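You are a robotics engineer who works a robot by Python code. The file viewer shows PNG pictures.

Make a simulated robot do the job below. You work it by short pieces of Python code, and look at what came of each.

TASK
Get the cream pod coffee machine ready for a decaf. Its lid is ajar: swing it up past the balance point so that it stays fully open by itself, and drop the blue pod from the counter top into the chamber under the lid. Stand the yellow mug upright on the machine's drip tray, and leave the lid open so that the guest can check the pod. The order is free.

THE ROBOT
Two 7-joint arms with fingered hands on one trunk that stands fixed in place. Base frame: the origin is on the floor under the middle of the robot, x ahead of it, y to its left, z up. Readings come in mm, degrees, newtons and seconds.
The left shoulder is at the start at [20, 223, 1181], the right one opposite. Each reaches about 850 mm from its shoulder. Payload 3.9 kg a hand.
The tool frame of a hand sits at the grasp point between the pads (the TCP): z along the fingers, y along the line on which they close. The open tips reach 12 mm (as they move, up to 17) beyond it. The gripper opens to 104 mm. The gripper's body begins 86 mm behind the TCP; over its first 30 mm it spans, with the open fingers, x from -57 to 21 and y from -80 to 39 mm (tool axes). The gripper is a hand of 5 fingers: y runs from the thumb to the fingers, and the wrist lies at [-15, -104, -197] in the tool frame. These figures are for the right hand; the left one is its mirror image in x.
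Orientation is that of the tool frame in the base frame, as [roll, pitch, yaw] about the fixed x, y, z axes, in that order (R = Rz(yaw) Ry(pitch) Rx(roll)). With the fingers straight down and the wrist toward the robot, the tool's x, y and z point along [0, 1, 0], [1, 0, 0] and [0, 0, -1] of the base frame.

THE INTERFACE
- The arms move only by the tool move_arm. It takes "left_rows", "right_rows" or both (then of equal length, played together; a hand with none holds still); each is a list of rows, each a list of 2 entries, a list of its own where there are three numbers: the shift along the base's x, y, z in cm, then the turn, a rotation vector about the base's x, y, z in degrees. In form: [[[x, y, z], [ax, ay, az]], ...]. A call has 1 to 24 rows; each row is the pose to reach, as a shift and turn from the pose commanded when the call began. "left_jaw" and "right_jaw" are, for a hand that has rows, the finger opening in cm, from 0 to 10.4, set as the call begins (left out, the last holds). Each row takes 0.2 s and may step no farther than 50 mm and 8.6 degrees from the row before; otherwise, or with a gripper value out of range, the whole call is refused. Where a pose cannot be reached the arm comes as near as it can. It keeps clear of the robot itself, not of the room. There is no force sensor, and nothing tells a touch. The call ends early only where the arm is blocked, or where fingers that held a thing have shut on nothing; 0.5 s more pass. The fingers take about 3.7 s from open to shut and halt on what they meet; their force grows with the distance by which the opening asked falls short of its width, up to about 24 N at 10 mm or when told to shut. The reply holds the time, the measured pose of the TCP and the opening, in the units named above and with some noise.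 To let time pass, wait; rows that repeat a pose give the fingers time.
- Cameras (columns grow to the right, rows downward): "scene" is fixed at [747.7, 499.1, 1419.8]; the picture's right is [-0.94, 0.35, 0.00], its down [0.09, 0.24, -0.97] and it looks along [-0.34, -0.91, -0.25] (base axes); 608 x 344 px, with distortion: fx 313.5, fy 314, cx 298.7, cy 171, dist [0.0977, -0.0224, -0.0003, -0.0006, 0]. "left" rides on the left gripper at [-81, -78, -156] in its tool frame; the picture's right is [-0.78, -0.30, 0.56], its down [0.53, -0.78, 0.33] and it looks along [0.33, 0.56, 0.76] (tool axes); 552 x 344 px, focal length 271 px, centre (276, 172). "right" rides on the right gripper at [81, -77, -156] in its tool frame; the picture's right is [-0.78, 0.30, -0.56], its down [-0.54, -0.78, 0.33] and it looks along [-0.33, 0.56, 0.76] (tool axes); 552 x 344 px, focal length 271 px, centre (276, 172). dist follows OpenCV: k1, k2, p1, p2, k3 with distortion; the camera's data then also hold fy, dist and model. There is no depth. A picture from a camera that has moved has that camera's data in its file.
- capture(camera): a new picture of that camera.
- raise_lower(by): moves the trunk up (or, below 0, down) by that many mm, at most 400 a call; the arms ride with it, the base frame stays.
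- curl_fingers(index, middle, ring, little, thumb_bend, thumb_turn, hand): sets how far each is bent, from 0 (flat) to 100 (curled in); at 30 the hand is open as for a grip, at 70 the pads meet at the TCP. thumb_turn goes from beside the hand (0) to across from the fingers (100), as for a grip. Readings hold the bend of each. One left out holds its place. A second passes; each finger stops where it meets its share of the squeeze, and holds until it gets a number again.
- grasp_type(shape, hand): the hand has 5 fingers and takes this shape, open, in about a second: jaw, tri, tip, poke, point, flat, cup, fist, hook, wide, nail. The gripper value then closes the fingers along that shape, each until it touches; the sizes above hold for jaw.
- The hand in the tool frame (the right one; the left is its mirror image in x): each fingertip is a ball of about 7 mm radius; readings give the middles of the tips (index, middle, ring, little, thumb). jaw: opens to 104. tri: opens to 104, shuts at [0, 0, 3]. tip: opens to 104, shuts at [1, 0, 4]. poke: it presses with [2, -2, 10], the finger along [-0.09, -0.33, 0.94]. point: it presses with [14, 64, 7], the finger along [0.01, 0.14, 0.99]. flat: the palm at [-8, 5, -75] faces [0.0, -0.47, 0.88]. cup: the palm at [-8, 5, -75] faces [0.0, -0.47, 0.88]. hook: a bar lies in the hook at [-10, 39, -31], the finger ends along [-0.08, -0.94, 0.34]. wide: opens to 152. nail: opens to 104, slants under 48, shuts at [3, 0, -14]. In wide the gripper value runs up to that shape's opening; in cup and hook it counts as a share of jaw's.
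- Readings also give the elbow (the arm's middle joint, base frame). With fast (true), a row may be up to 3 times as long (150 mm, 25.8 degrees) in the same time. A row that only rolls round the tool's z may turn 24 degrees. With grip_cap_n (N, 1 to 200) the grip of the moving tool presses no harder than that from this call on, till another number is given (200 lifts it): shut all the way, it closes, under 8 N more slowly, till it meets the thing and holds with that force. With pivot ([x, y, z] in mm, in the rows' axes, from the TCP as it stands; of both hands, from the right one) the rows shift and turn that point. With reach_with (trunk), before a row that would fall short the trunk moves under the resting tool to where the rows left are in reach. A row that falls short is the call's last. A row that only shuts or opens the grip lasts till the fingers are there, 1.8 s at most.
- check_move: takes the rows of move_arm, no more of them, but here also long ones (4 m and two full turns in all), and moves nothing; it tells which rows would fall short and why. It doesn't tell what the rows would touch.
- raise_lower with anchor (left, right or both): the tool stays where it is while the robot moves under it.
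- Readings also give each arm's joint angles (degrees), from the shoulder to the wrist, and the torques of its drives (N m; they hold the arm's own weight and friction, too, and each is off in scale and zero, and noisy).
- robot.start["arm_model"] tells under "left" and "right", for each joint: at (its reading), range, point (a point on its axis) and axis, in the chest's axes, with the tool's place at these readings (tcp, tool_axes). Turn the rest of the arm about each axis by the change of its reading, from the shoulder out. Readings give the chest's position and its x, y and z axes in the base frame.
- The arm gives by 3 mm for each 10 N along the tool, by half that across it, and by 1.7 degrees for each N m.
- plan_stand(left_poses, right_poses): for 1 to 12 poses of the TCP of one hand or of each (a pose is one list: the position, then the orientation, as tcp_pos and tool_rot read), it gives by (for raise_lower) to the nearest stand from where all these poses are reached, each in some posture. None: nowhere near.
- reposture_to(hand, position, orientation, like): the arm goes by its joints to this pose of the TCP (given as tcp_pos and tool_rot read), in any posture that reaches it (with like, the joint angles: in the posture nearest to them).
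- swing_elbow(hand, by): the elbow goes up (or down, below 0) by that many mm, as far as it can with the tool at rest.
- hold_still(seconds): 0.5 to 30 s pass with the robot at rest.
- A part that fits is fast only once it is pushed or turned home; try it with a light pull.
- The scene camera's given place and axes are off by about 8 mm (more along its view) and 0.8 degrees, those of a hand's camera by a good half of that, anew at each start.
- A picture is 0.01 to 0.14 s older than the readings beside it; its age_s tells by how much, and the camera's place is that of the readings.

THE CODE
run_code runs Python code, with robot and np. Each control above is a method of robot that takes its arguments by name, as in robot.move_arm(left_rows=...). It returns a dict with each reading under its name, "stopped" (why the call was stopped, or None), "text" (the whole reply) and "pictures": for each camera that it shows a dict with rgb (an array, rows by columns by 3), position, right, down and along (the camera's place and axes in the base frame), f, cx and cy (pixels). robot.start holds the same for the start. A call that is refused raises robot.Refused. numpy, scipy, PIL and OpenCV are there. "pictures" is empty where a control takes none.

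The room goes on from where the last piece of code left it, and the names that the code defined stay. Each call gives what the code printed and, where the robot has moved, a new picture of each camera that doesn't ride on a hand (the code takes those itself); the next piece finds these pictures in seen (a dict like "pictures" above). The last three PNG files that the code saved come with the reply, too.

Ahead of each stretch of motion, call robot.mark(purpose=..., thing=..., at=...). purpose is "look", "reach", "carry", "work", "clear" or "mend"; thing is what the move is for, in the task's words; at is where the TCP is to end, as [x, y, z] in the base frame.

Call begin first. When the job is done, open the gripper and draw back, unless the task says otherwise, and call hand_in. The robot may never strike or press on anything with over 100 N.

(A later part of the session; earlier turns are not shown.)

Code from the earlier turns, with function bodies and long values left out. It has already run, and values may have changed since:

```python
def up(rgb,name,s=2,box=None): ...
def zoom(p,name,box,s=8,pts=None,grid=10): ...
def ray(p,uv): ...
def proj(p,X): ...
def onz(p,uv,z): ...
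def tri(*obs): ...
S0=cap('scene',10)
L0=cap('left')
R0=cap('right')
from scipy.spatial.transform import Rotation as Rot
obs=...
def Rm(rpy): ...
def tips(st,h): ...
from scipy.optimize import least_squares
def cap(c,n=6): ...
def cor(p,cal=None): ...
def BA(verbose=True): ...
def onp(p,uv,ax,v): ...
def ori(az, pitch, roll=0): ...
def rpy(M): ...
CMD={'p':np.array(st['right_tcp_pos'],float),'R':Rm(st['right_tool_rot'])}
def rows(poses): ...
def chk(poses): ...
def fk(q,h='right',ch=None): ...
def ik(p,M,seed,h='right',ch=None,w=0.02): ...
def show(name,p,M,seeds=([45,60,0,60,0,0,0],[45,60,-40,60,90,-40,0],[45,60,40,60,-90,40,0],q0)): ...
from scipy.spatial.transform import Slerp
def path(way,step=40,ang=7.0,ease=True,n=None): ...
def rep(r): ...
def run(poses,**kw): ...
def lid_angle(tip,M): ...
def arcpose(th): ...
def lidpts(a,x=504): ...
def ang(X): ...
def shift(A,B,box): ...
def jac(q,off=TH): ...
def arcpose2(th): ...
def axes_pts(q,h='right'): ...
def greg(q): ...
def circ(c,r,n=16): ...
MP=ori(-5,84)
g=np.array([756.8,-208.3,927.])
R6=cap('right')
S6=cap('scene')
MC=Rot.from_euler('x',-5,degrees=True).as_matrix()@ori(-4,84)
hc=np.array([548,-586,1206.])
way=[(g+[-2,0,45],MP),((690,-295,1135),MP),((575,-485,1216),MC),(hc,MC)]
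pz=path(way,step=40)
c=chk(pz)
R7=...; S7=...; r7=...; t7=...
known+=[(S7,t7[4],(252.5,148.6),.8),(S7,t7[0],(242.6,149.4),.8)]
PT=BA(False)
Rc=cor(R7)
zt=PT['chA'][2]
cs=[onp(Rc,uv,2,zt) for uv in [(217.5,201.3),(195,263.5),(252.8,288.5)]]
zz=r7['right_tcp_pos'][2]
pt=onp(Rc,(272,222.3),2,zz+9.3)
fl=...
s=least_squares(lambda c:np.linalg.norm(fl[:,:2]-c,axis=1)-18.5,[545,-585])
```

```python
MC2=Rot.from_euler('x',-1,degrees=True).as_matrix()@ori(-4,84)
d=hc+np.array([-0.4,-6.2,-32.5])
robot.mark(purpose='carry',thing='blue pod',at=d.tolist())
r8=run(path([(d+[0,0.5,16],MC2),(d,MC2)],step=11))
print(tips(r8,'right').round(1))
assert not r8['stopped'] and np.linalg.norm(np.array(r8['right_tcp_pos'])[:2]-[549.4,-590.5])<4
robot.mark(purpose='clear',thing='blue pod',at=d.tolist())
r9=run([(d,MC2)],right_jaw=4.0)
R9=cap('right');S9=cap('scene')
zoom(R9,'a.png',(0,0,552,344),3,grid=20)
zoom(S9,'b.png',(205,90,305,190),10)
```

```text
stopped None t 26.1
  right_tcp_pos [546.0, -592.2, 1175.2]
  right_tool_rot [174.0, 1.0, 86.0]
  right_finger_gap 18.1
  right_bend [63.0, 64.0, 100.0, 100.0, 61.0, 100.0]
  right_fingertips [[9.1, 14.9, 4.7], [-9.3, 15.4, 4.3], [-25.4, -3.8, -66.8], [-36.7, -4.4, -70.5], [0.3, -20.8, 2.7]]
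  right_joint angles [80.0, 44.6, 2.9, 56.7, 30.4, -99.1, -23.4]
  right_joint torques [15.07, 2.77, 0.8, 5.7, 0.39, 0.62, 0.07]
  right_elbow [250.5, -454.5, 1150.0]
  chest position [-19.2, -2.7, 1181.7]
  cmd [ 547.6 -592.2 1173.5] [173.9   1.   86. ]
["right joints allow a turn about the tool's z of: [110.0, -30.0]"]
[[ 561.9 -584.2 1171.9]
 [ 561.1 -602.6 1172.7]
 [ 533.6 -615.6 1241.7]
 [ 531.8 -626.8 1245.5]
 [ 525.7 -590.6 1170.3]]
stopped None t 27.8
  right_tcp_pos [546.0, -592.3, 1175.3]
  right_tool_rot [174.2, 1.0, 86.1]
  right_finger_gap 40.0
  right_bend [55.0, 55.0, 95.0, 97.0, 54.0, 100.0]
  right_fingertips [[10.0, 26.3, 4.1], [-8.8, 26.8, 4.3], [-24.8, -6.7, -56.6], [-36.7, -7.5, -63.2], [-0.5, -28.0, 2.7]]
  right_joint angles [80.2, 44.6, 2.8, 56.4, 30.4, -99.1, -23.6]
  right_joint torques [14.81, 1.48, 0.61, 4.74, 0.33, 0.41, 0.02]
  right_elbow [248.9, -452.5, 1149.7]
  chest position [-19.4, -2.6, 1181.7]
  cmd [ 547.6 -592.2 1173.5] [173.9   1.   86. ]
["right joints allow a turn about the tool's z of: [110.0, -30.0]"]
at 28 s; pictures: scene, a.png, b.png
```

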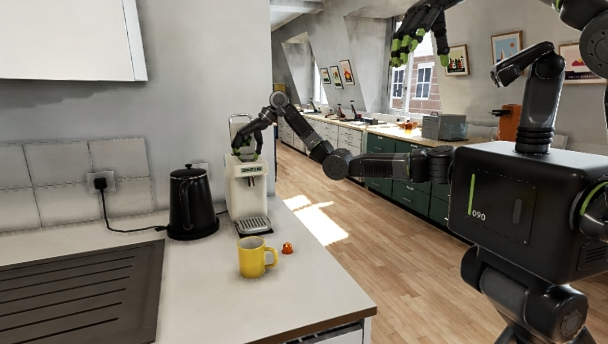

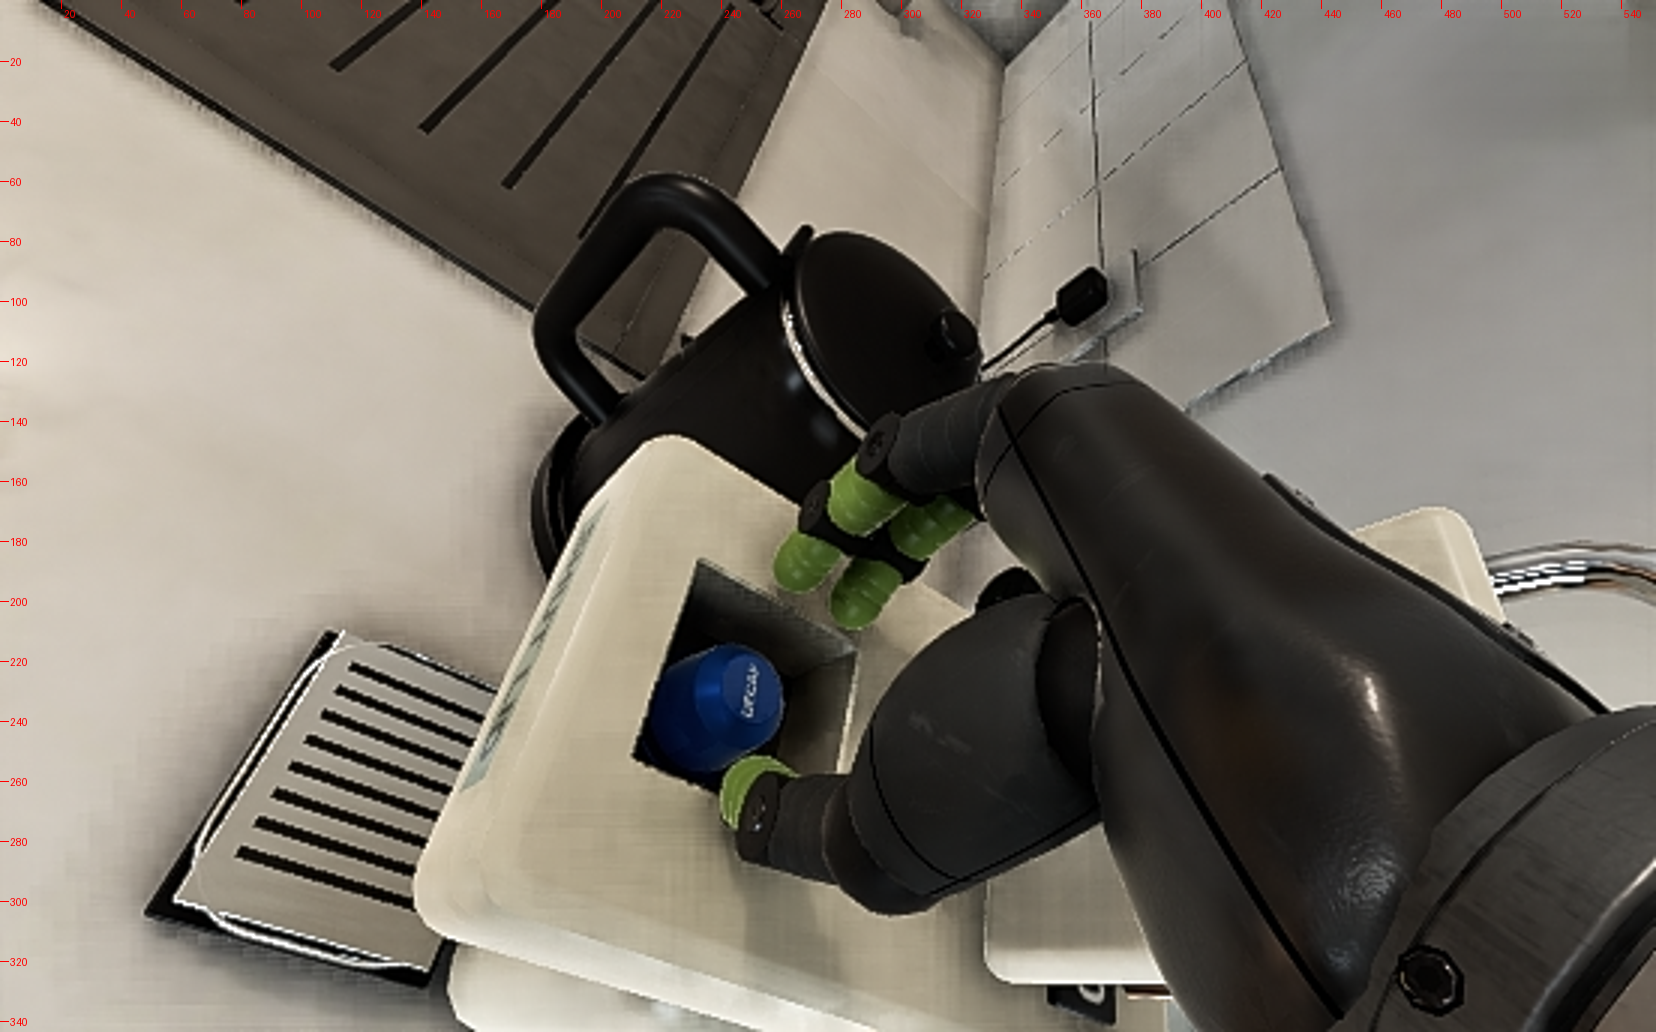

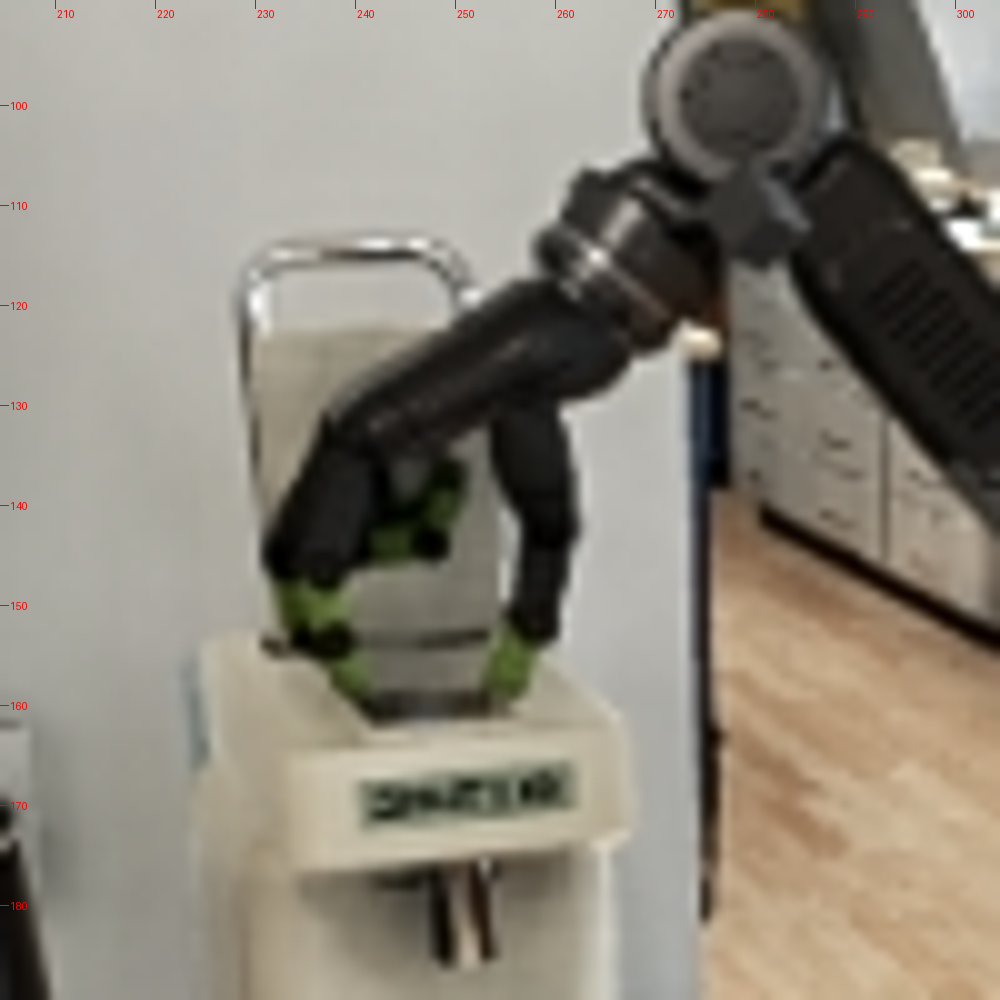

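```python
S=cor(S0);L=cor(L0);R=cor(R0);Rc=cor(R7)
print('pod top in chamber',onp(cor(R9),(250.5,229.5),2,1154))
pts=[onp(S,uv,2,997.8) for uv in [(236.4,243.5),(265.3,241.5),(250,249.3),(252,235.3)]]+[onp(R,uv,2,997.8) for uv in [(140.3,118),(174.8,122),(154,105.5),(161,133.3)]]+[onp(L,uv,2,997.8) for uv in [(410.5,95),(449.3,88),(434,76.8),(426,106.8)]]
pts=np.array(pts); s=least_squares(lambda c:np.linalg.norm(pts[:,:2]-c[:2],axis=1)-c[2],[600,-286,40]);print('mug',s.x,s.fun.round(1))
MUG=np.r_[s.x[:2],908.3]
hp=tri((S,(275.5,257)),(R,(127,136.5)),(L,(432.8,127)));print('handle',hp)
ha=np.arctan2(hp[0][1]-MUG[1],hp[0][0]-MUG[0]);print(np.degrees(ha))
nrm=np.array([-np.sin(ha),np.cos(ha),0])
for uv in [(266,246.3),(272,247.5),(276,251),(277.6,257),(275,265),(266,268)]:
    o,dd=ray(S,uv);X=o+dd*((MUG-o)@nrm)/(dd@nrm);print(uv,np.linalg.norm((X-MUG)[:2]).round(1),(X[2]-MUG[2]).round(1))
print('tray',[onp(Rc,uv,2,935.5).tolist() for uv in [(103,215),(51,288),(47,297),(126,321),(154,235)]],'plate',onp(Rc,(125,327.5),2,908.5),'body',onp(Rc,(132.5,326),2,912))
def seg(a,b,r,n=5): return [np.r_[np.array(a)+(np.array(b)-np.array(a))*t,r] for t in np.linspace(0,1,n)]
def hand(gap):
    y=gap/2+7;Sx=[]
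    Sx+=seg((0,-y,2),(1,-(0.5*y+22),-19),8.5,3)+seg((1,-(0.5*y+22),-19),(4,-43,-50),11,4)+seg((4,-43,-50),(2,-22,-90),16)
    for x,z,m in [(7,3.5,(12,28,-66)),(-11,4,(-10,31,-66)),(-28,0,(-30,28,-68)),(-43,-18,(-48,18,-73))]:
        pip=((x+m[0])/2,0.45*y+26-(6 if x<-40 else 0),z-36+(6 if x<-40 else 0))
        Sx+=seg((x,y,z),pip,8.5)+seg(pip,m,10)
    for x in (10,-10,-30,-46): Sx+=seg((x,20,-81),(x,-35,-111),12,6)
    Sx+=seg((-15,-62,-143),(-15,-104,-197),40,3)+[np.array([81,-77,-156,25.]),np.array([-15,-104,-197,58.])]
    return np.array(Sx)
def dbox(P,lo,hi):
    q=np.maximum(np.array(lo)-P,P-np.array(hi));return np.linalg.norm(np.maximum(q,0),axis=1)+np.minimum(q.max(1),0)
def dcyl(P,c,r,h):
    q=np.stack([np.linalg.norm(P[:,:2]-np.array(c[:2]),axis=1)-r,np.maximum(c[2]-P[:,2],P[:,2]-c[2]-h)],1);return np.linalg.norm(np.maximum(q,0),axis=1)+np.minimum(q.max(1),0)
HP=np.array(seg((40,73),(60,72),5.5)+seg((60,72),(71,60),5.5)+seg((71,60),(71,35),5.5)+seg((71,35),(60,22),5.5)+seg((60,22),(40,21),5.5))
def clear(p,M,gap,mug=None,hang=None):
    Hs=hand(gap);P=Hs[:,:3]@M.T+p;r=Hs[:,3];mug=MUG if mug is None else mug;hang=ha if hang is None else hang
    Q=np.stack([mug[0]+HP[:,0]*np.cos(hang),mug[1]+HP[:,0]*np.sin(hang),mug[2]+HP[:,1]],1)
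    return {k:round(float((v-r).min()),1) for k,v in dict(mug=dcyl(P,mug,40,90),handle=np.linalg.norm(P[:,None]-Q,axis=2).min(1)-5.5,counter=P[:,2]-908.3,
      tray=dbox(P,(486,-605,908),(607,-495,936)),body=dbox(P,(486,-770,908),(607,-606,1120)),head=dbox(P,(486,-750,1111),(607,-538,1158)),lid=dbox(P,(500,-705,1158),(590,-657,1317)),
      spout=dcyl(P,(546,-560,1064),16,50),kettle=np.minimum(dcyl(P,(744,-635,908),92,240),dbox(P,(745,-560,950),(785,-490,1125))),orange=dcyl(P,(480,-354,908),19,30)).items()}
def mugpose(c,a,th,h=70,deep=4):
    return np.array(c)+[deep*np.cos(np.radians(a)),deep*np.sin(np.radians(a)),h],ori(a,th,90)
TR=np.array([546.5,-549,935.5])
for th in (22,28,34):
    for a in (0,-8,-16):
        print(th,a,clear(*mugpose(MUG,a,th),104))
    for a in (-50,-58):
        print('  tray',th,a,clear(*mugpose(TR,a,th),104,TR,ha+np.radians(a+8)))
        p,M=mugpose(MUG,-8,th)
        chk([((548,-480,1215),ori(-6,65,25)),(p-95*M[:,2],M),(p,M),(p+[0,0,45],M),mugpose(TR+[0,70,14],a,th),mugpose(TR,a,th)])
```

```text
pod top in chamber [ 546.2 -590.5 1154. ]
mug [ 604.88044426 -286.38120466   39.23809643] [-0.   0.2 -1.   2.2  0.2  0.6 -0.1 -2.3  0.5 -0.5 -0.8  1. ]
handle (array([ 543.7, -251.5,  957.6]), [2.0, 0.6, 1.5])
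150.31095696134227
(266, 246.3) 42.7 80.6
(272, 247.5) 59.6 78.4
(276, 251) 70.6 68.7
(277.6, 257) 74.7 50.8
(275, 265) 66.7 25.6
(266, 268) 40.6 13.8
tray [[597.6, -504.9, 935.5], [501.5, -501.3, 935.5], [492.4, -502.9, 935.5], [490.9, -592.9, 935.5], [600.7, -576.8, 935.5]] plate [ 485.6 -602.2  908.5] body [ 489.1 -609.5  912. ]
22 0 {'mug': 2.2, 'handle': 3.6, 'counter': 28.4, 'tray': 141.4, 'body': 252.1, 'head': 218.3, 'lid': 345.5, 'spout': 207.9, 'kettle': 186.1, 'orange': 37.7}
22 -8 {'mug': 2.2, 'handle': 7.4, 'counter': 28.4, 'tray': 143.5, 'body': 251.3, 'head': 221.5, 'lid': 348.3, 'spout': 210.3, 'kettle': 191.2, 'orange': 41.7}
22 -16 {'mug': 2.2, 'handle': 11.2, 'counter': 28.4, 'tray': 145.5, 'body': 251.7, 'head': 222.1, 'lid': 348.4, 'spout': 211.2, 'kettle': 197.3, 'orange': 42.2}
  tray 22 -50 {'mug': 2.2, 'handle': 7.4, 'counter': 55.6, 'tray': 28.0, 'body': 3.0, 'head': 59.5, 'lid': 150.4, 'spout': 40.3, 'kettle': 90.1, 'orange': 69.9}
every row is in reach
right fingertips at the last pose, as now bent (base frame): [[533.0, -573.0, 1014.0], [529.0, -568.0, 997.0], [515.0, -499.0, 1005.0], [509.0, -490.0, 996.0], [572.0, -535.0, 1006.0]]
  tray 22 -58 {'mug': 2.2, 'handle': 7.4, 'counter': 55.6, 'tray': 28.2, 'body': 8.9, 'head': 62.2, 'lid': 153.8, 'spout': 41.5, 'kettle': 82.4, 'orange': 75.6}
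every row is in reach
right fingertips at the last pose, as now bent (base frame): [[530.0, -571.0, 1014.0], [526.0, -565.0, 997.0], [522.0, -495.0, 1005.0], [517.0, -485.0, 996.0], [574.0, -538.0, 1006.0]]
28 0 {'mug': 1.9, 'handle': 9.2, 'counter': 32.0, 'tray': 141.7, 'body': 252.1, 'head': 217.0, 'lid': 344.3, 'spout': 207.5, 'kettle': 185.8, 'orange': 42.8}
28 -8 {'mug': 1.9, 'handle': 12.5, 'counter': 32.0, 'tray': 144.0, 'body': 251.2, 'head': 219.9, 'lid': 347.3, 'spout': 209.6, 'kettle': 190.8, 'orange': 42.5}
28 -16 {'mug': 1.9, 'handle': 16.7, 'counter': 32.0, 'tray': 145.8, 'body': 251.5, 'head': 222.4, 'lid': 348.6, 'spout': 211.4, 'kettle': 196.9, 'orange': 43.4}
  tray 28 -50 {'mug': 1.9, 'handle': 12.5, 'counter': 59.2, 'tray': 31.8, 'body': 2.6, 'head': 51.5, 'lid': 147.2, 'spout': 35.7, 'kettle': 90.2, 'orange': 89.4}
every row is in reach
right fingertips at the last pose, as now bent (base frame): [[533.0, -574.0, 1013.0], [528.0, -567.0, 997.0], [515.0, -499.0, 1011.0], [508.0, -489.0, 1004.0], [572.0, -534.0, 1006.0]]
  tray 28 -58 {'mug': 1.9, 'handle': 12.5, 'counter': 59.2, 'tray': 32.0, 'body': 8.4, 'head': 54.7, 'lid': 151.7, 'spout': 36.9, 'kettle': 82.5, 'orange': 91.5}
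every row is in reach
right fingertips at the last pose, as now bent (base frame): [[530.0, -572.0, 1013.0], [525.0, -565.0, 997.0], [522.0, -495.0, 1011.0], [517.0, -485.0, 1004.0], [574.0, -538.0, 1006.0]]
34 0 {'mug': 1.3, 'handle': 13.5, 'counter': 35.9, 'tray': 142.0, 'body': 252.1, 'head': 215.8, 'lid': 343.2, 'spout': 207.2, 'kettle': 185.5, 'orange': 45.9}
34 -8 {'mug': 1.3, 'handle': 17.6, 'counter': 35.9, 'tray': 144.5, 'body': 251.2, 'head': 218.5, 'lid': 345.9, 'spout': 208.9, 'kettle': 190.5, 'orange': 44.7}
34 -16 {'mug': 1.3, 'handle': 21.5, 'counter': 35.9, 'tray': 146.2, 'body': 251.4, 'head': 221.9, 'lid': 348.8, 'spout': 211.5, 'kettle': 196.5, 'orange': 45.8}
  tray 34 -50 {'mug': 1.3, 'handle': 17.6, 'counter': 63.1, 'tray': 36.0, 'body': 2.3, 'head': 43.7, 'lid': 144.0, 'spout': 30.4, 'kettle': 90.3, 'orange': 102.4}
every row is in reach
right fingertips at the last pose, as now bent (base frame): [[534.0, -574.0, 1012.0], [527.0, -567.0, 997.0], [516.0, -500.0, 1018.0], [508.0, -490.0, 1012.0], [572.0, -534.0, 1005.0]]
  tray 34 -58 {'mug': 1.3, 'handle': 17.6, 'counter': 63.1, 'tray': 36.2, 'body': 8.1, 'head': 46.6, 'lid': 148.4, 'spout': 31.7, 'kettle': 82.6, 'orange': 102.4}
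every row is in reach
right fingertips at the last pose, as now bent (base frame): [[530.0, -572.0, 1012.0], [525.0, -564.0, 997.0], [523.0, -496.0, 1018.0], [517.0, -485.0, 1012.0], [574.0, -538.0, 1005.0]]
at 28 s; pictures: scene
```

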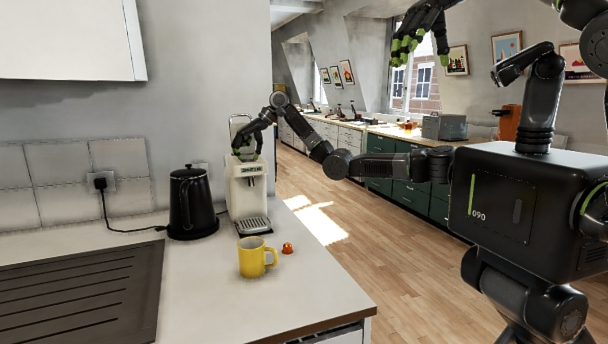

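```python
TH_=28;A0=-14;A1=-60;HG=68;DP=3
pg,MG=mugpose(MUG,A0,TH_,HG,DP)
pre=pg-90*MG[:,2]+[0,0,12]
way=[(CMD['p']+[0,14,34],MC2),((546,-480,1215),ori(-7,70,14)),((528,-310,1110),ori(-13,35,76)),(pre,MG)]
sl=Slerp([0,1],Rot.from_matrix([MC2,MG]))
way[1]=(way[1][0],sl(0.2).as_matrix());way[2]=(way[2][0],sl(0.8).as_matrix())
pz=path(way,step=40,ang=7.8);print(len(pz),pre)
for i,(p,M) in enumerate(pz):
    c=clear(p,M,min(104,40+6*(i+1)));print(p.round(),sorted(c.items(),key=lambda kv:kv[1])[:3])
chk(pz+[(pg,MG),(pg+[0,0,45],MG),mugpose(TR+[0,70,14],A1,TH_,HG,DP),mugpose(TR,A1,TH_,HG,DP)])
```

```text
17 [ 530.68650661 -267.88257837 1030.55244065]
[ 548. -586. 1196.] [('lid', 13.6), ('head', 23.9), ('body', 65.3)]
[ 548. -565. 1210.] [('lid', 31.7), ('head', 37.1), ('spout', 82.3)]
[ 547. -531. 1213.] [('head', 40.8), ('lid', 62.3), ('spout', 88.4)]
[ 546. -494. 1215.] [('head', 53.4), ('lid', 94.8), ('spout', 99.5)]
[ 545. -467. 1214.] [('head', 58.8), ('spout', 104.1), ('lid', 118.1)]
[ 544. -444. 1211.] [('head', 65.5), ('spout', 107.3), ('body', 138.5)]
[ 542. -423. 1204.] [('head', 70.2), ('spout', 109.5), ('body', 145.4)]
[ 539. -403. 1194.] [('head', 74.2), ('spout', 109.5), ('body', 151.9)]
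[ 536. -384. 1182.] [('head', 81.2), ('spout', 110.6), ('body', 158.8)]
[ 533. -367. 1168.] [('head', 91.9), ('spout', 114.7), ('mug', 154.4)]
[ 531. -350. 1152.] [('head', 107.1), ('spout', 123.6), ('mug', 137.9)]
[ 529. -334. 1136.] [('mug', 122.6), ('head', 125.7), ('handle', 132.0)]
[ 528. -318. 1119.] [('mug', 108.4), ('handle', 114.9), ('head', 144.9)]
[ 528. -302. 1100.] [('mug', 94.6), ('handle', 99.0), ('orange', 138.5)]
[ 529. -288. 1075.] [('mug', 77.3), ('handle', 79.7), ('orange', 107.6)]
[ 530. -274. 1046.] [('mug', 60.7), ('handle', 60.7), ('orange', 73.0)]
[ 531. -268. 1031.] [('mug', 53.0), ('handle', 53.4), ('orange', 57.2)]
every row is in reach
right fingertips at the last pose, as now bent (base frame): [[529.0, -570.0, 1011.0], [524.0, -563.0, 995.0], [523.0, -494.0, 1009.0], [518.0, -483.0, 1002.0], [574.0, -538.0, 1004.0]]
at 28 s; pictures: scene
```

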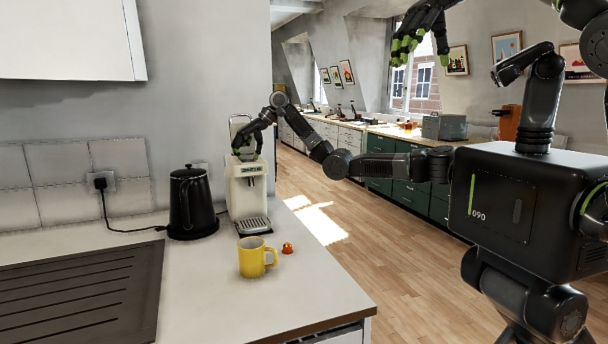

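```python
robot.mark(purpose='reach',thing='yellow mug',at=pre.tolist())
r10=run(pz,right_jaw=10.4)
assert not r10['stopped']
r10=robot.grasp_type(shape='jaw',hand='right');rep(r10)
R10=cap('right');S10=cap('scene');L10=cap('left')
rim=circ(MUG+[0,0,89.5],39.5,24)+circ(MUG,39.5,24)
zoom(R10,'a.png',(0,0,552,344),3,pts=proj(cor(R10),rim),grid=20)
zoom(S10,'b.png',(200,100,460,320),5)
zoom(L10,'c.png',(280,0,552,300),4,pts=proj(cor(L10),rim),grid=20)
```

```text
stopped None t 32.5
  right_tcp_pos [530.1, -266.2, 1033.1]
  right_tool_rot [179.7, -62.0, -13.6]
  right_finger_gap 99.7
  right_bend [30.0, 30.0, 95.0, 96.0, 15.0, 97.0]
  right_fingertips [[9.2, 59.0, 3.0], [-9.0, 59.5, 4.2], [-24.8, -6.7, -56.6], [-36.3, -7.8, -62.3], [-0.4, -59.3, 1.0]]
  right_joint angles [29.2, -0.6, -19.1, 113.2, -56.5, -100.7, 113.8]
  right_joint torques [12.15, -2.32, 0.08, 4.86, -0.82, 0.7, -0.06]
  right_elbow [191.1, -213.5, 899.8]
  chest position [-20.2, -0.4, 1181.6]
  cmd [ 530.7 -267.9 1030.6] [180. -62. -14.]
["right joints allow a turn about the tool's z of: [40.0, -360.0]"]
stopped None t 33.4
  right_tcp_pos [531.0, -266.7, 1031.9]
  right_tool_rot [179.8, -62.0, -13.8]
  right_finger_gap 99.3
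  right_bend [30.0, 30.0, 35.0, 39.0, 18.0, 99.0]
  right_fingertips [[5.2, 59.0, 3.4], [-10.8, 58.8, 3.5], [-28.7, 52.8, 2.1], [-43.0, 48.7, -15.0], [-0.5, -58.9, 0.5]]
  right_joint angles [29.3, -0.5, -19.0, 113.2, -56.4, -100.7, 113.7]
  right_joint torques [12.59, -1.61, 0.27, 5.0, -0.91, 0.67, -0.14]
  right_elbow [190.0, -211.3, 896.3]
  chest position [-20.2, -0.4, 1181.6]
  cmd [ 530.7 -267.9 1030.6] [180. -62. -14.]
at 33 s; pictures: scene, a.png, b.png, c.png
```

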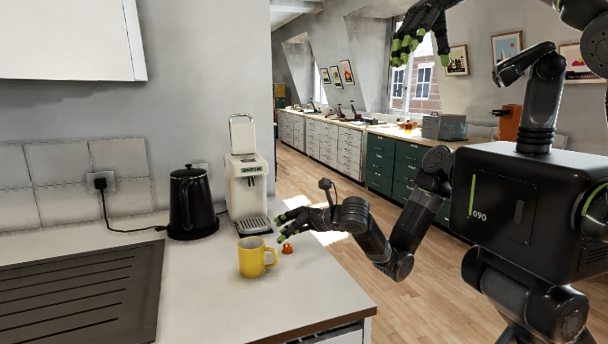

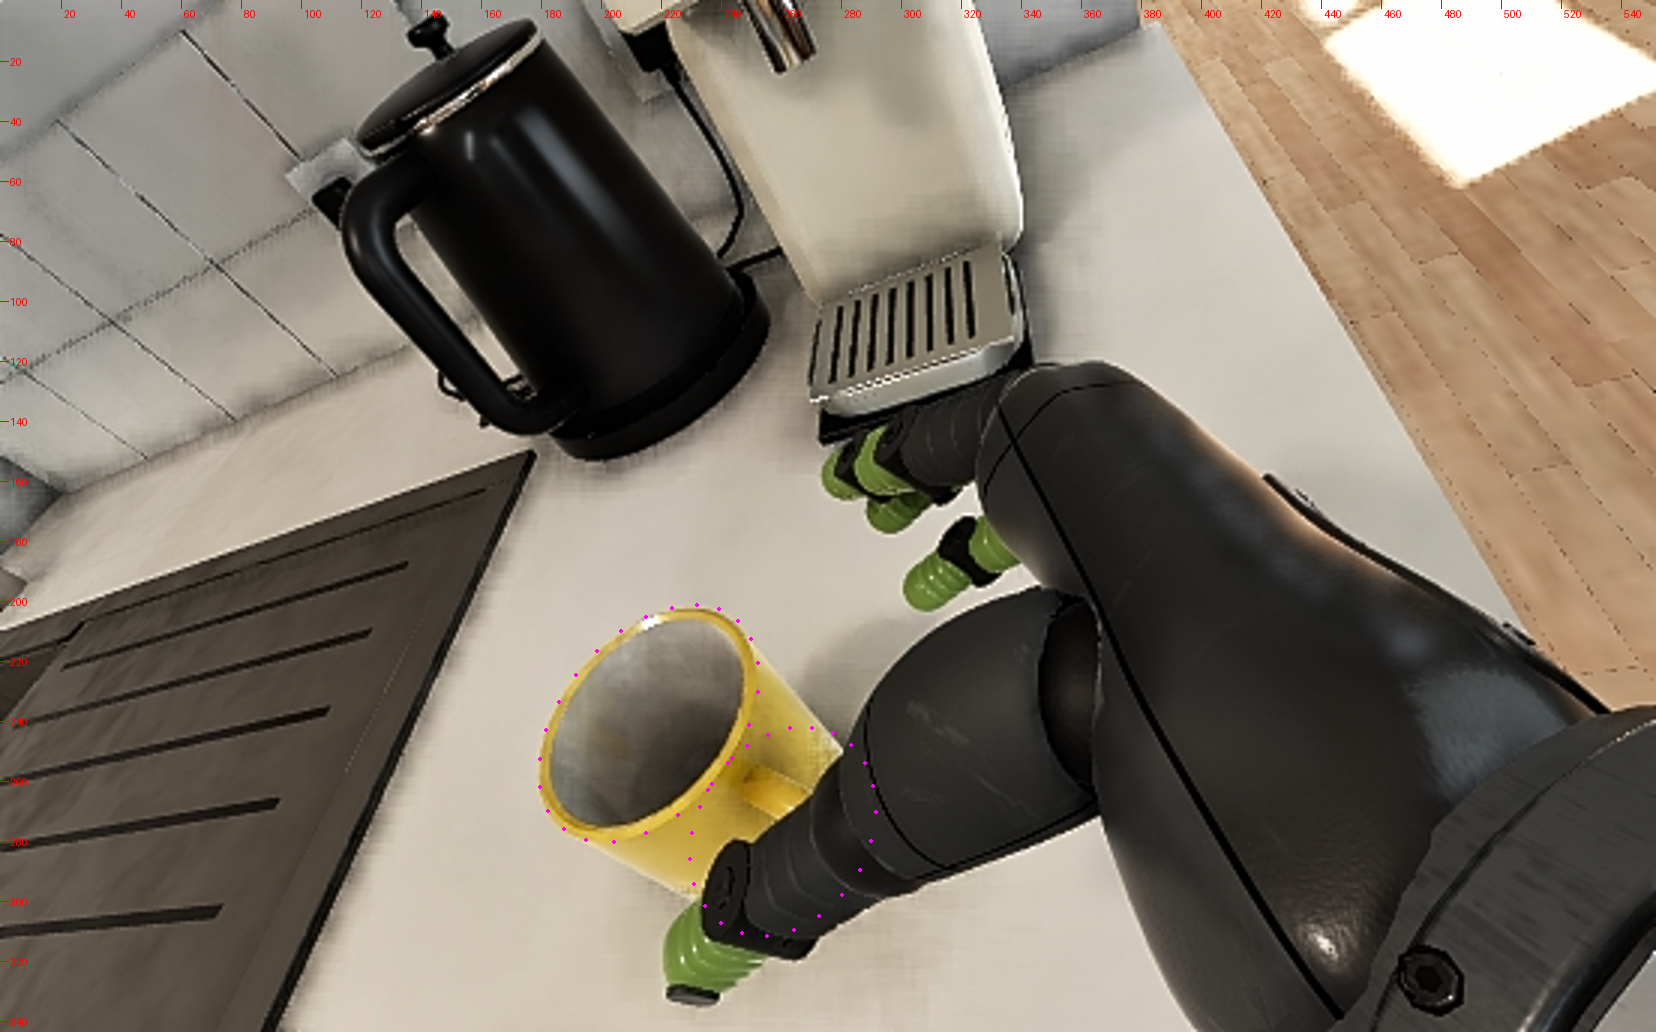

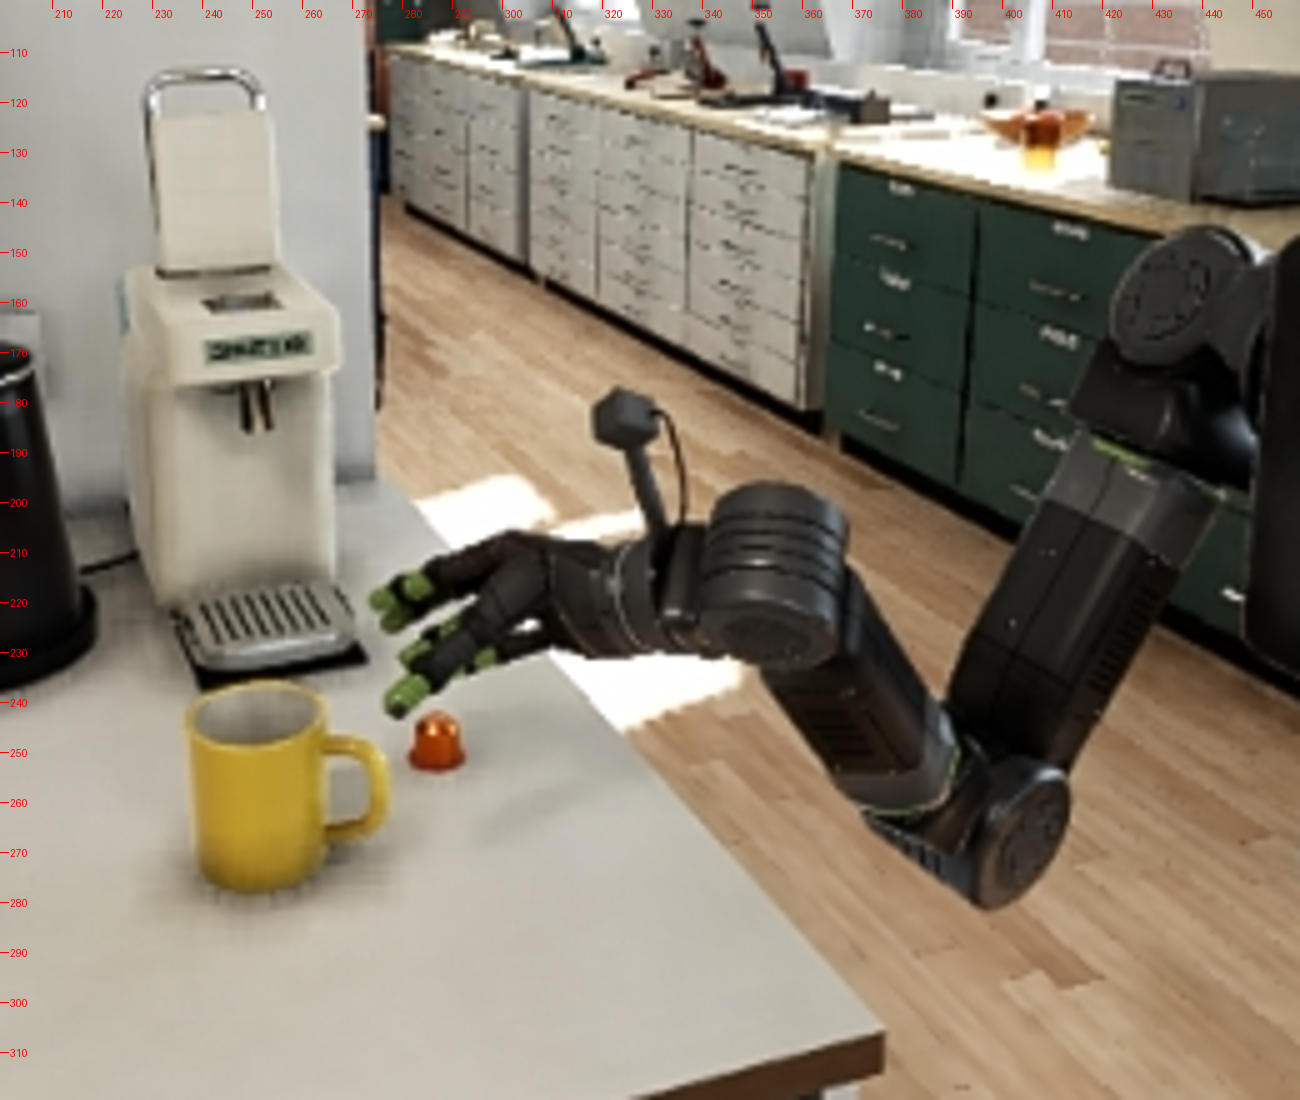

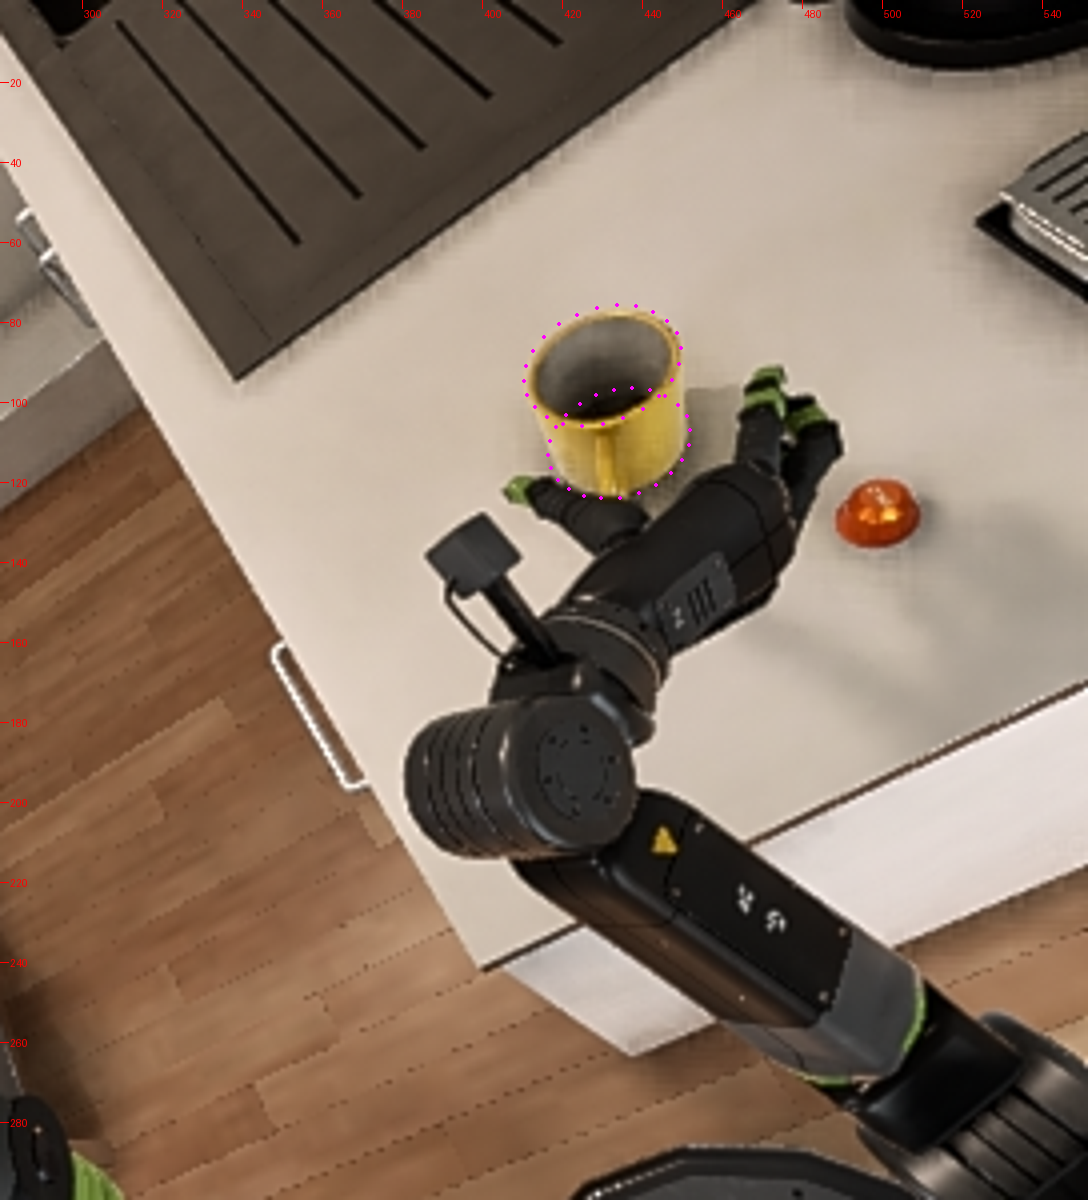

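```python
obs['trayA'].append((R10,(272.7,147.3)));obs['s1'].append((R10,(277,127)));obs['s8'].append((R10,(323.7,112)))
obs['spout']=[(S0,(251,185.6)),(R10,(265,20.3))]
PT=BA(False)
Rc=cor(R10)
pts=np.array([onp(Rc,uv,2,997.8) for uv in [(179.7,257),(251.5,225),(231,202),(200,279),(198.5,217),(236,261)]])
s=least_squares(lambda c:np.linalg.norm(pts[:,:2]-c[:2],axis=1)-c[2],[600,-286,40]);print('mug',s.x,s.fun.round(1))
assert np.linalg.norm(s.x[:2]-MUG[:2])<4
MUG[:2]=(s.x[:2]+MUG[:2])/2
pg,MG=mugpose(MUG,A0,TH_,HG,DP); pg=pg-np.array([0,1.3,1.3])
robot.mark(purpose='reach',thing='yellow mug',at=pg.tolist())
r11=run(path([(pg,MG)],step=20),right_jaw=10.4)
S11=cap('scene',3);print('mug shift px',shift(S10,S11,(232,266,266,282)))
assert not r11['stopped']
r12=run([(pg,MG)],right_jaw=0,grip_cap_n=20)
R12=cap('right');S12=cap('scene');L12=cap('left')
rim=circ(MUG+[0,0,89.5],39,24)+circ(MUG,39,24)
zoom(R12,'a.png',(140,100,400,344),4,pts=proj(cor(R12),rim),grid=20)
zoom(S12,'b.png',(215,205,315,295),10,pts=proj(cor(S12),rim))
zoom(L12,'c.png',(380,50,500,160),8,pts=proj(cor(L12),rim),grid=20)
```

```text
cost 29.414916289256297 z 907.9981386765119 1.2547707358731646
scene [ 0.61  1.64 -2.41 -0.77 -0.45  0.31]
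left [ 4.54  1.1  -1.51 -0.39  0.07 -0.13]
right [ 3.8   0.39 -0.07  0.11  0.44  0.29]
sink [ 840.3 -116.1  909.6] [1.  0.7 1.3] [[-0.4, -0.1], [0.1, 0.4], [-0.2, 0.1], [0.0, 0.1]]
corner [356.3 -46.2 907.3] [1.4 1.4 1.6] [[-0.2, -0.3], [-0.2, 0.2]]
blue [ 758.7 -205.5  909. ] [0.8 0.9 1.4] [[0.4, 0.1], [0.3, 0.3], [-0.1, 0.0], [0.1, -0.2]]
orange [ 479.4 -354.7  908.9] [1.1 1.3 1.6] [[0.2, 0.0], [0.1, 0.2], [0.2, -0.3]]
mugtop [ 604.2 -286.5  997.5] [1.2 1.2 1.7] [[0.4, 0.0], [-0.5, -0.1], [0.4, 0.3]]
trayA [ 605.9 -496.4  909.7] [0.8 1.1 1.6] [[-0.1, -0.1], [-0.3, -0.7], [0.1, -0.4], [-0.1, 0.7], [-0.0, 0.2]]
trayB [ 486.2 -495.9  909.3] [0.8 1.  2.3] [[0.0, 0.3], [0.3, -0.4], [-0.1, 0.2]]
slot1 [ 921.1 -218.1  910. ] [1.3 1.1 1.3] [[0.1, -0.0], [0.7, -0.2], [0.0, -0.1], [-0.2, -0.2]]
slot2 [ 921.5 -272.6  910.1] [1.4 1.5 1.5] [[0.2, 0.2], [-0.1, -0.1], [0.2, -0.1]]
chA [ 572.6 -563.9 1157.5] [0.8 0.7 0.7] [[0.2, 0.4], [0.3, -0.7], [-0.6, -0.1], [0.4, 0.7]]
chB [ 520.7 -564.9 1154.8] [1.7 2.  4.8] [[-0.1, -0.1], [0.0, 0.0]]
chD [ 571.9 -612.5 1158.7] [2.  1.6 0.9] [[0.1, 0.8], [0.0, -0.2]]
cab [ 851.5 -868.1 1428.5] [1.9 1.8 0.8] [[-0.3, -0.6], [-0.3, 0.6], [-0.4, 0.1], [-0.4, 0.2], [0.2, -0.6], [0.2, 0.1]]
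knob [ 744.1 -643.4 1146.3] [2.1 1.7 1. ] [[-0.1, -0.6], [-0.1, 0.2]]
bail [ 546.4 -546.7 1263.6] [1.9 1.2 0.7] [[-0.0, 0.2], [0.0, -0.0]]
podtop [ 757.7 -205.   937.7] [1.1 1.3 2. ] [[-0.3, -0.2], [-0.1, 0.1]]
s1 [ 587.7 -511.9  935.3] [0.8 1.1 1.5] [[0.2, 0.1], [0.3, -0.2], [-0.1, 0.2], [-0.2, 0.1]]
s8 [ 509.9 -511.4  935.5] [0.6 1.  1.5] [[0.4, 0.3], [0.5, -0.1], [-0.1, 0.1], [-0.1, 0.0]]
spout [ 545.4 -557.6 1072.4] [1.3 5.5 1.8] [[-0.0, 0.0], [-0.0, -0.0]]
mug [ 604.97063524 -286.11539364   38.63881709] [-0.  -0.1 -0.1 -0.1  0.1  0.2]
stopped None t 35.2
  right_tcp_pos [607.0, -288.0, 977.7]
  right_tool_rot [179.8, -62.0, -13.8]
  right_finger_gap 97.3
  right_bend [30.0, 30.0, 30.0, 30.0, 35.0, 97.0]
  right_fingertips [[5.2, 59.0, 3.4], [-10.8, 58.8, 3.5], [-27.4, 59.3, -0.2], [-42.5, 56.7, -19.5], [-0.2, -59.8, 1.2]]
  right_joint angles [34.6, 6.2, -21.3, 93.5, -47.0, -93.2, 129.6]
  right_joint torques [14.72, 0.06, 1.09, 6.05, -0.97, 0.41, -0.11]
  right_elbow [210.4, -250.6, 914.5]
  chest position [-20.0, -0.7, 1181.9]
  cmd [ 607.8 -288.3  975. ] [180. -62. -14.]
["right joints allow a turn about the tool's z of: [100.0, -200.0]"]
mug shift px (array([0.46, 0.11], dtype=float32), 0.878)
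stopped None t 37.4
  right_tcp_pos [607.1, -287.9, 977.5]
  right_tool_rot [179.5, -61.9, -13.5]
  right_finger_gap 68.2
  right_bend [43.0, 42.0, 44.0, 47.0, 45.0, 99.0]
  right_fingertips [[6.1, 42.2, 4.4], [-10.8, 42.8, 3.6], [-26.5, 42.5, 0.2], [-42.9, 38.2, -11.1], [0.8, -41.9, 3.4]]
  right_joint angles [34.6, 6.2, -21.3, 93.5, -47.0, -93.2, 129.5]
  right_joint torques [15.23, -0.73, 1.12, 5.87, -1.12, 0.41, -0.05]
  right_elbow [210.4, -250.6, 914.5]
  chest position [-19.7, -0.6, 1181.9]
  cmd [ 607.8 -288.3  975. ] [180. -62. -14.]
["right joints allow a turn about the tool's z of: [100.0, -200.0]"]
at 37 s; pictures: scene, a.png, b.png, c.png
```

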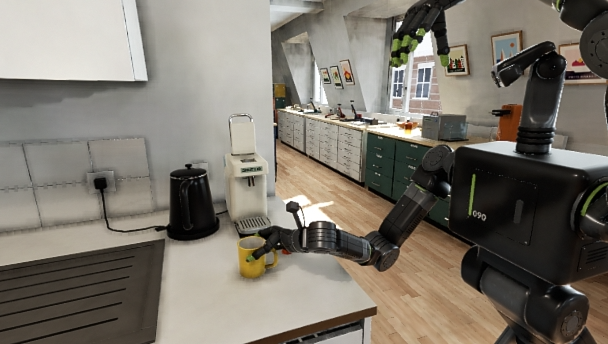

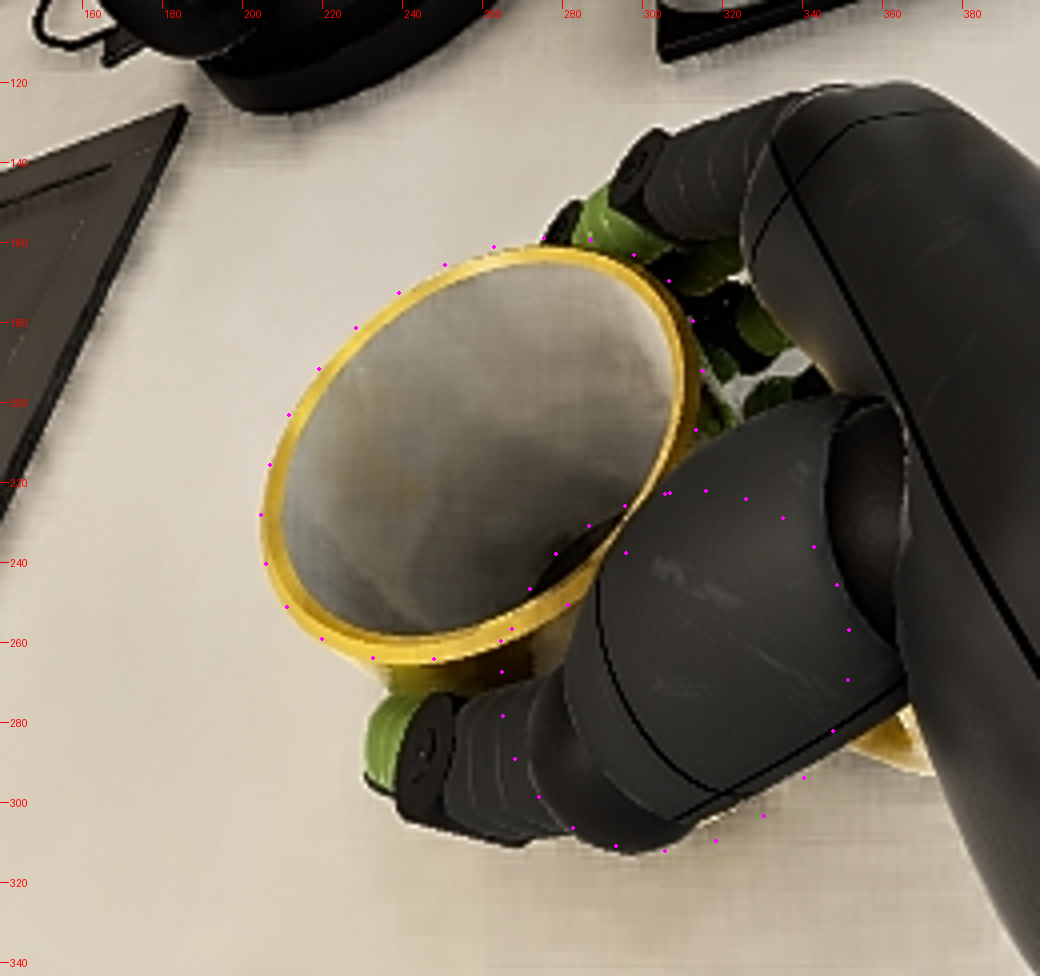

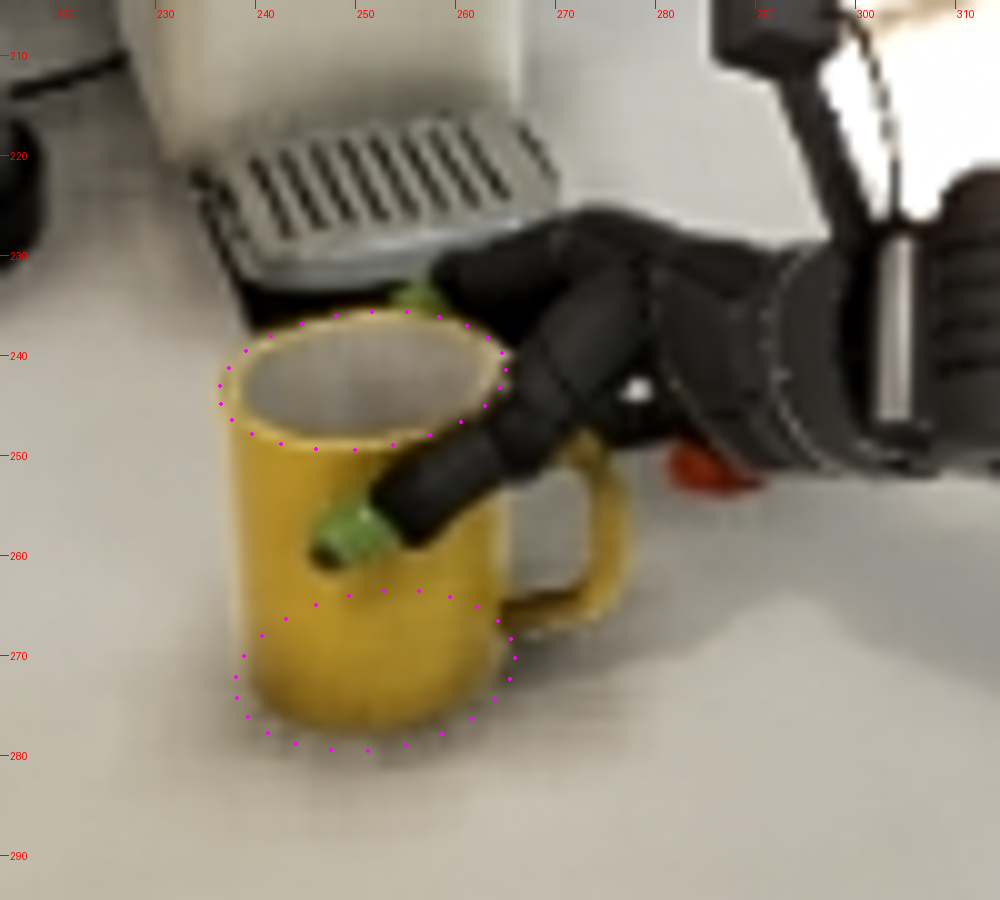

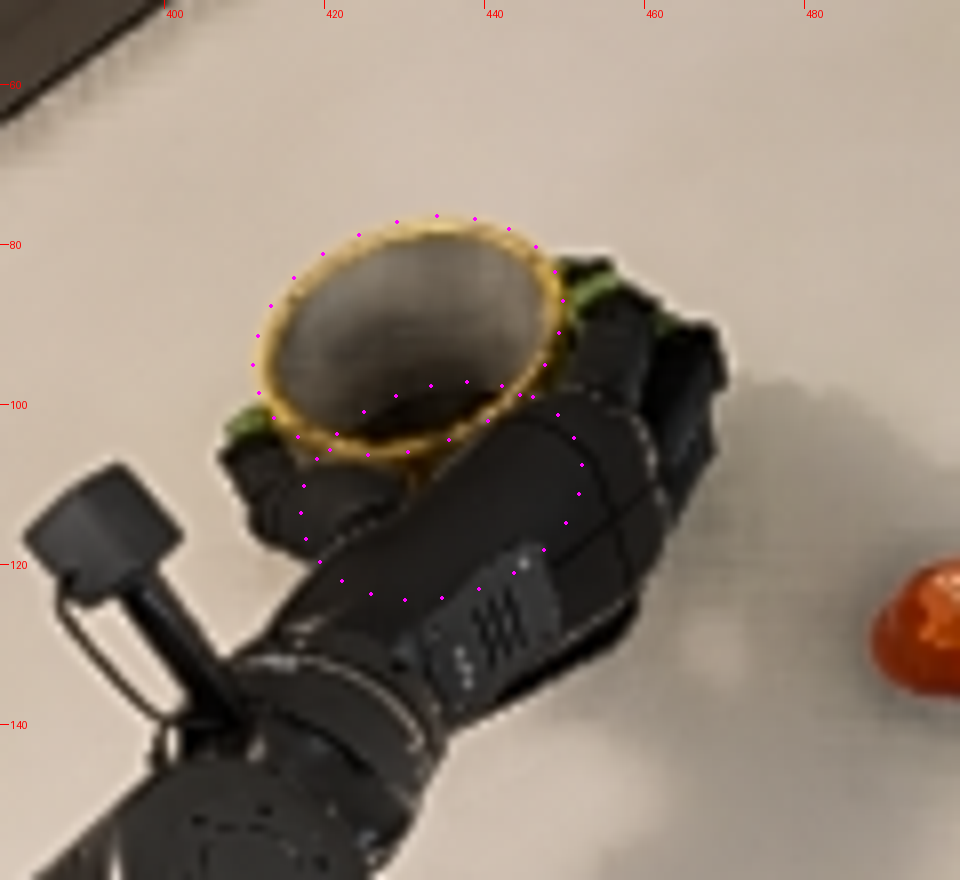

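```python
pf,MF=mugpose(np.array([552,-445,955.]),A1,TH_,HG,DP)
way=[(pg+[0,-4,32],ori(A0-3,TH_,90)),((580,-365,1026),ori(-38,TH_,90)),(pf,MF)]
pz=path(way,step=25,ang=6.5);print(len(pz))
c=chk(pz+[mugpose(TR+[0,0,16],A1,TH_,HG,DP),mugpose(TR,A1,TH_,HG,DP)])
assert 'every row' in c['text']
robot.mark(purpose='carry',thing='yellow mug',at=pf.tolist())
r13=run(pz)
R13=cap('right');S13=cap('scene');L13=cap('left')
def pose(r): return np.array(r['right_tcp_pos']),Rm(r['right_tool_rot'])
p12,M12=pose(r12);p13,M13=pose(r13)
rimT=(np.array(circ(MUG+[0,0,89.5],38.6,24)+circ(MUG,33,24))-p12)@M12
rim=rimT@M13.T+p13
zoom(R13,'a.png',(140,100,400,344),4,pts=proj(cor(R13),rim),grid=20)
zoom(S13,'b.png',(205,160,325,270),9,pts=proj(cor(S13),rim))
zoom(R13,'c.png',(0,0,552,344),3,pts=proj(cor(R13),circ(TR,35)),grid=20)
print(rim[:24].mean(0),rim[24:].mean(0))
```

```text
9
every row is in reach
right fingertips at the last pose, as now bent (base frame): [[515.0, -576.0, 1009.0], [510.0, -570.0, 994.0], [505.0, -560.0, 981.0], [499.0, -543.0, 973.0], [586.0, -532.0, 1005.0]]
stopped None t 40.4
  right_tcp_pos [553.0, -446.5, 1024.9]
  right_tool_rot [179.9, -61.9, -59.7]
  right_finger_gap 67.3
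  right_bend [43.0, 42.0, 44.0, 47.0, 46.0, 99.0]
  right_fingertips [[6.1, 42.2, 4.4], [-10.8, 42.8, 3.6], [-26.5, 42.5, 0.2], [-42.9, 38.2, -11.1], [-0.2, -41.8, 3.0]]
  right_joint angles [50.6, 7.6, -9.3, 70.8, -63.6, -114.8, 140.4]
  right_joint torques [19.06, 1.36, -0.26, 6.5, -1.57, 0.43, -0.01]
  right_elbow [277.1, -266.0, 980.0]
  chest position [-18.1, -1.6, 1181.6]
  cmd [ 553.5 -447.6 1023. ] [180. -62. -60.]
["right joints allow a turn about the tool's z of: [50.0, -360.0]"]
[ 552.61286014 -443.82318453 1045.20347691] [ 552.86649935 -443.67392015  955.70396078]
at 40 s; pictures: scene, a.png, b.png, c.png
```

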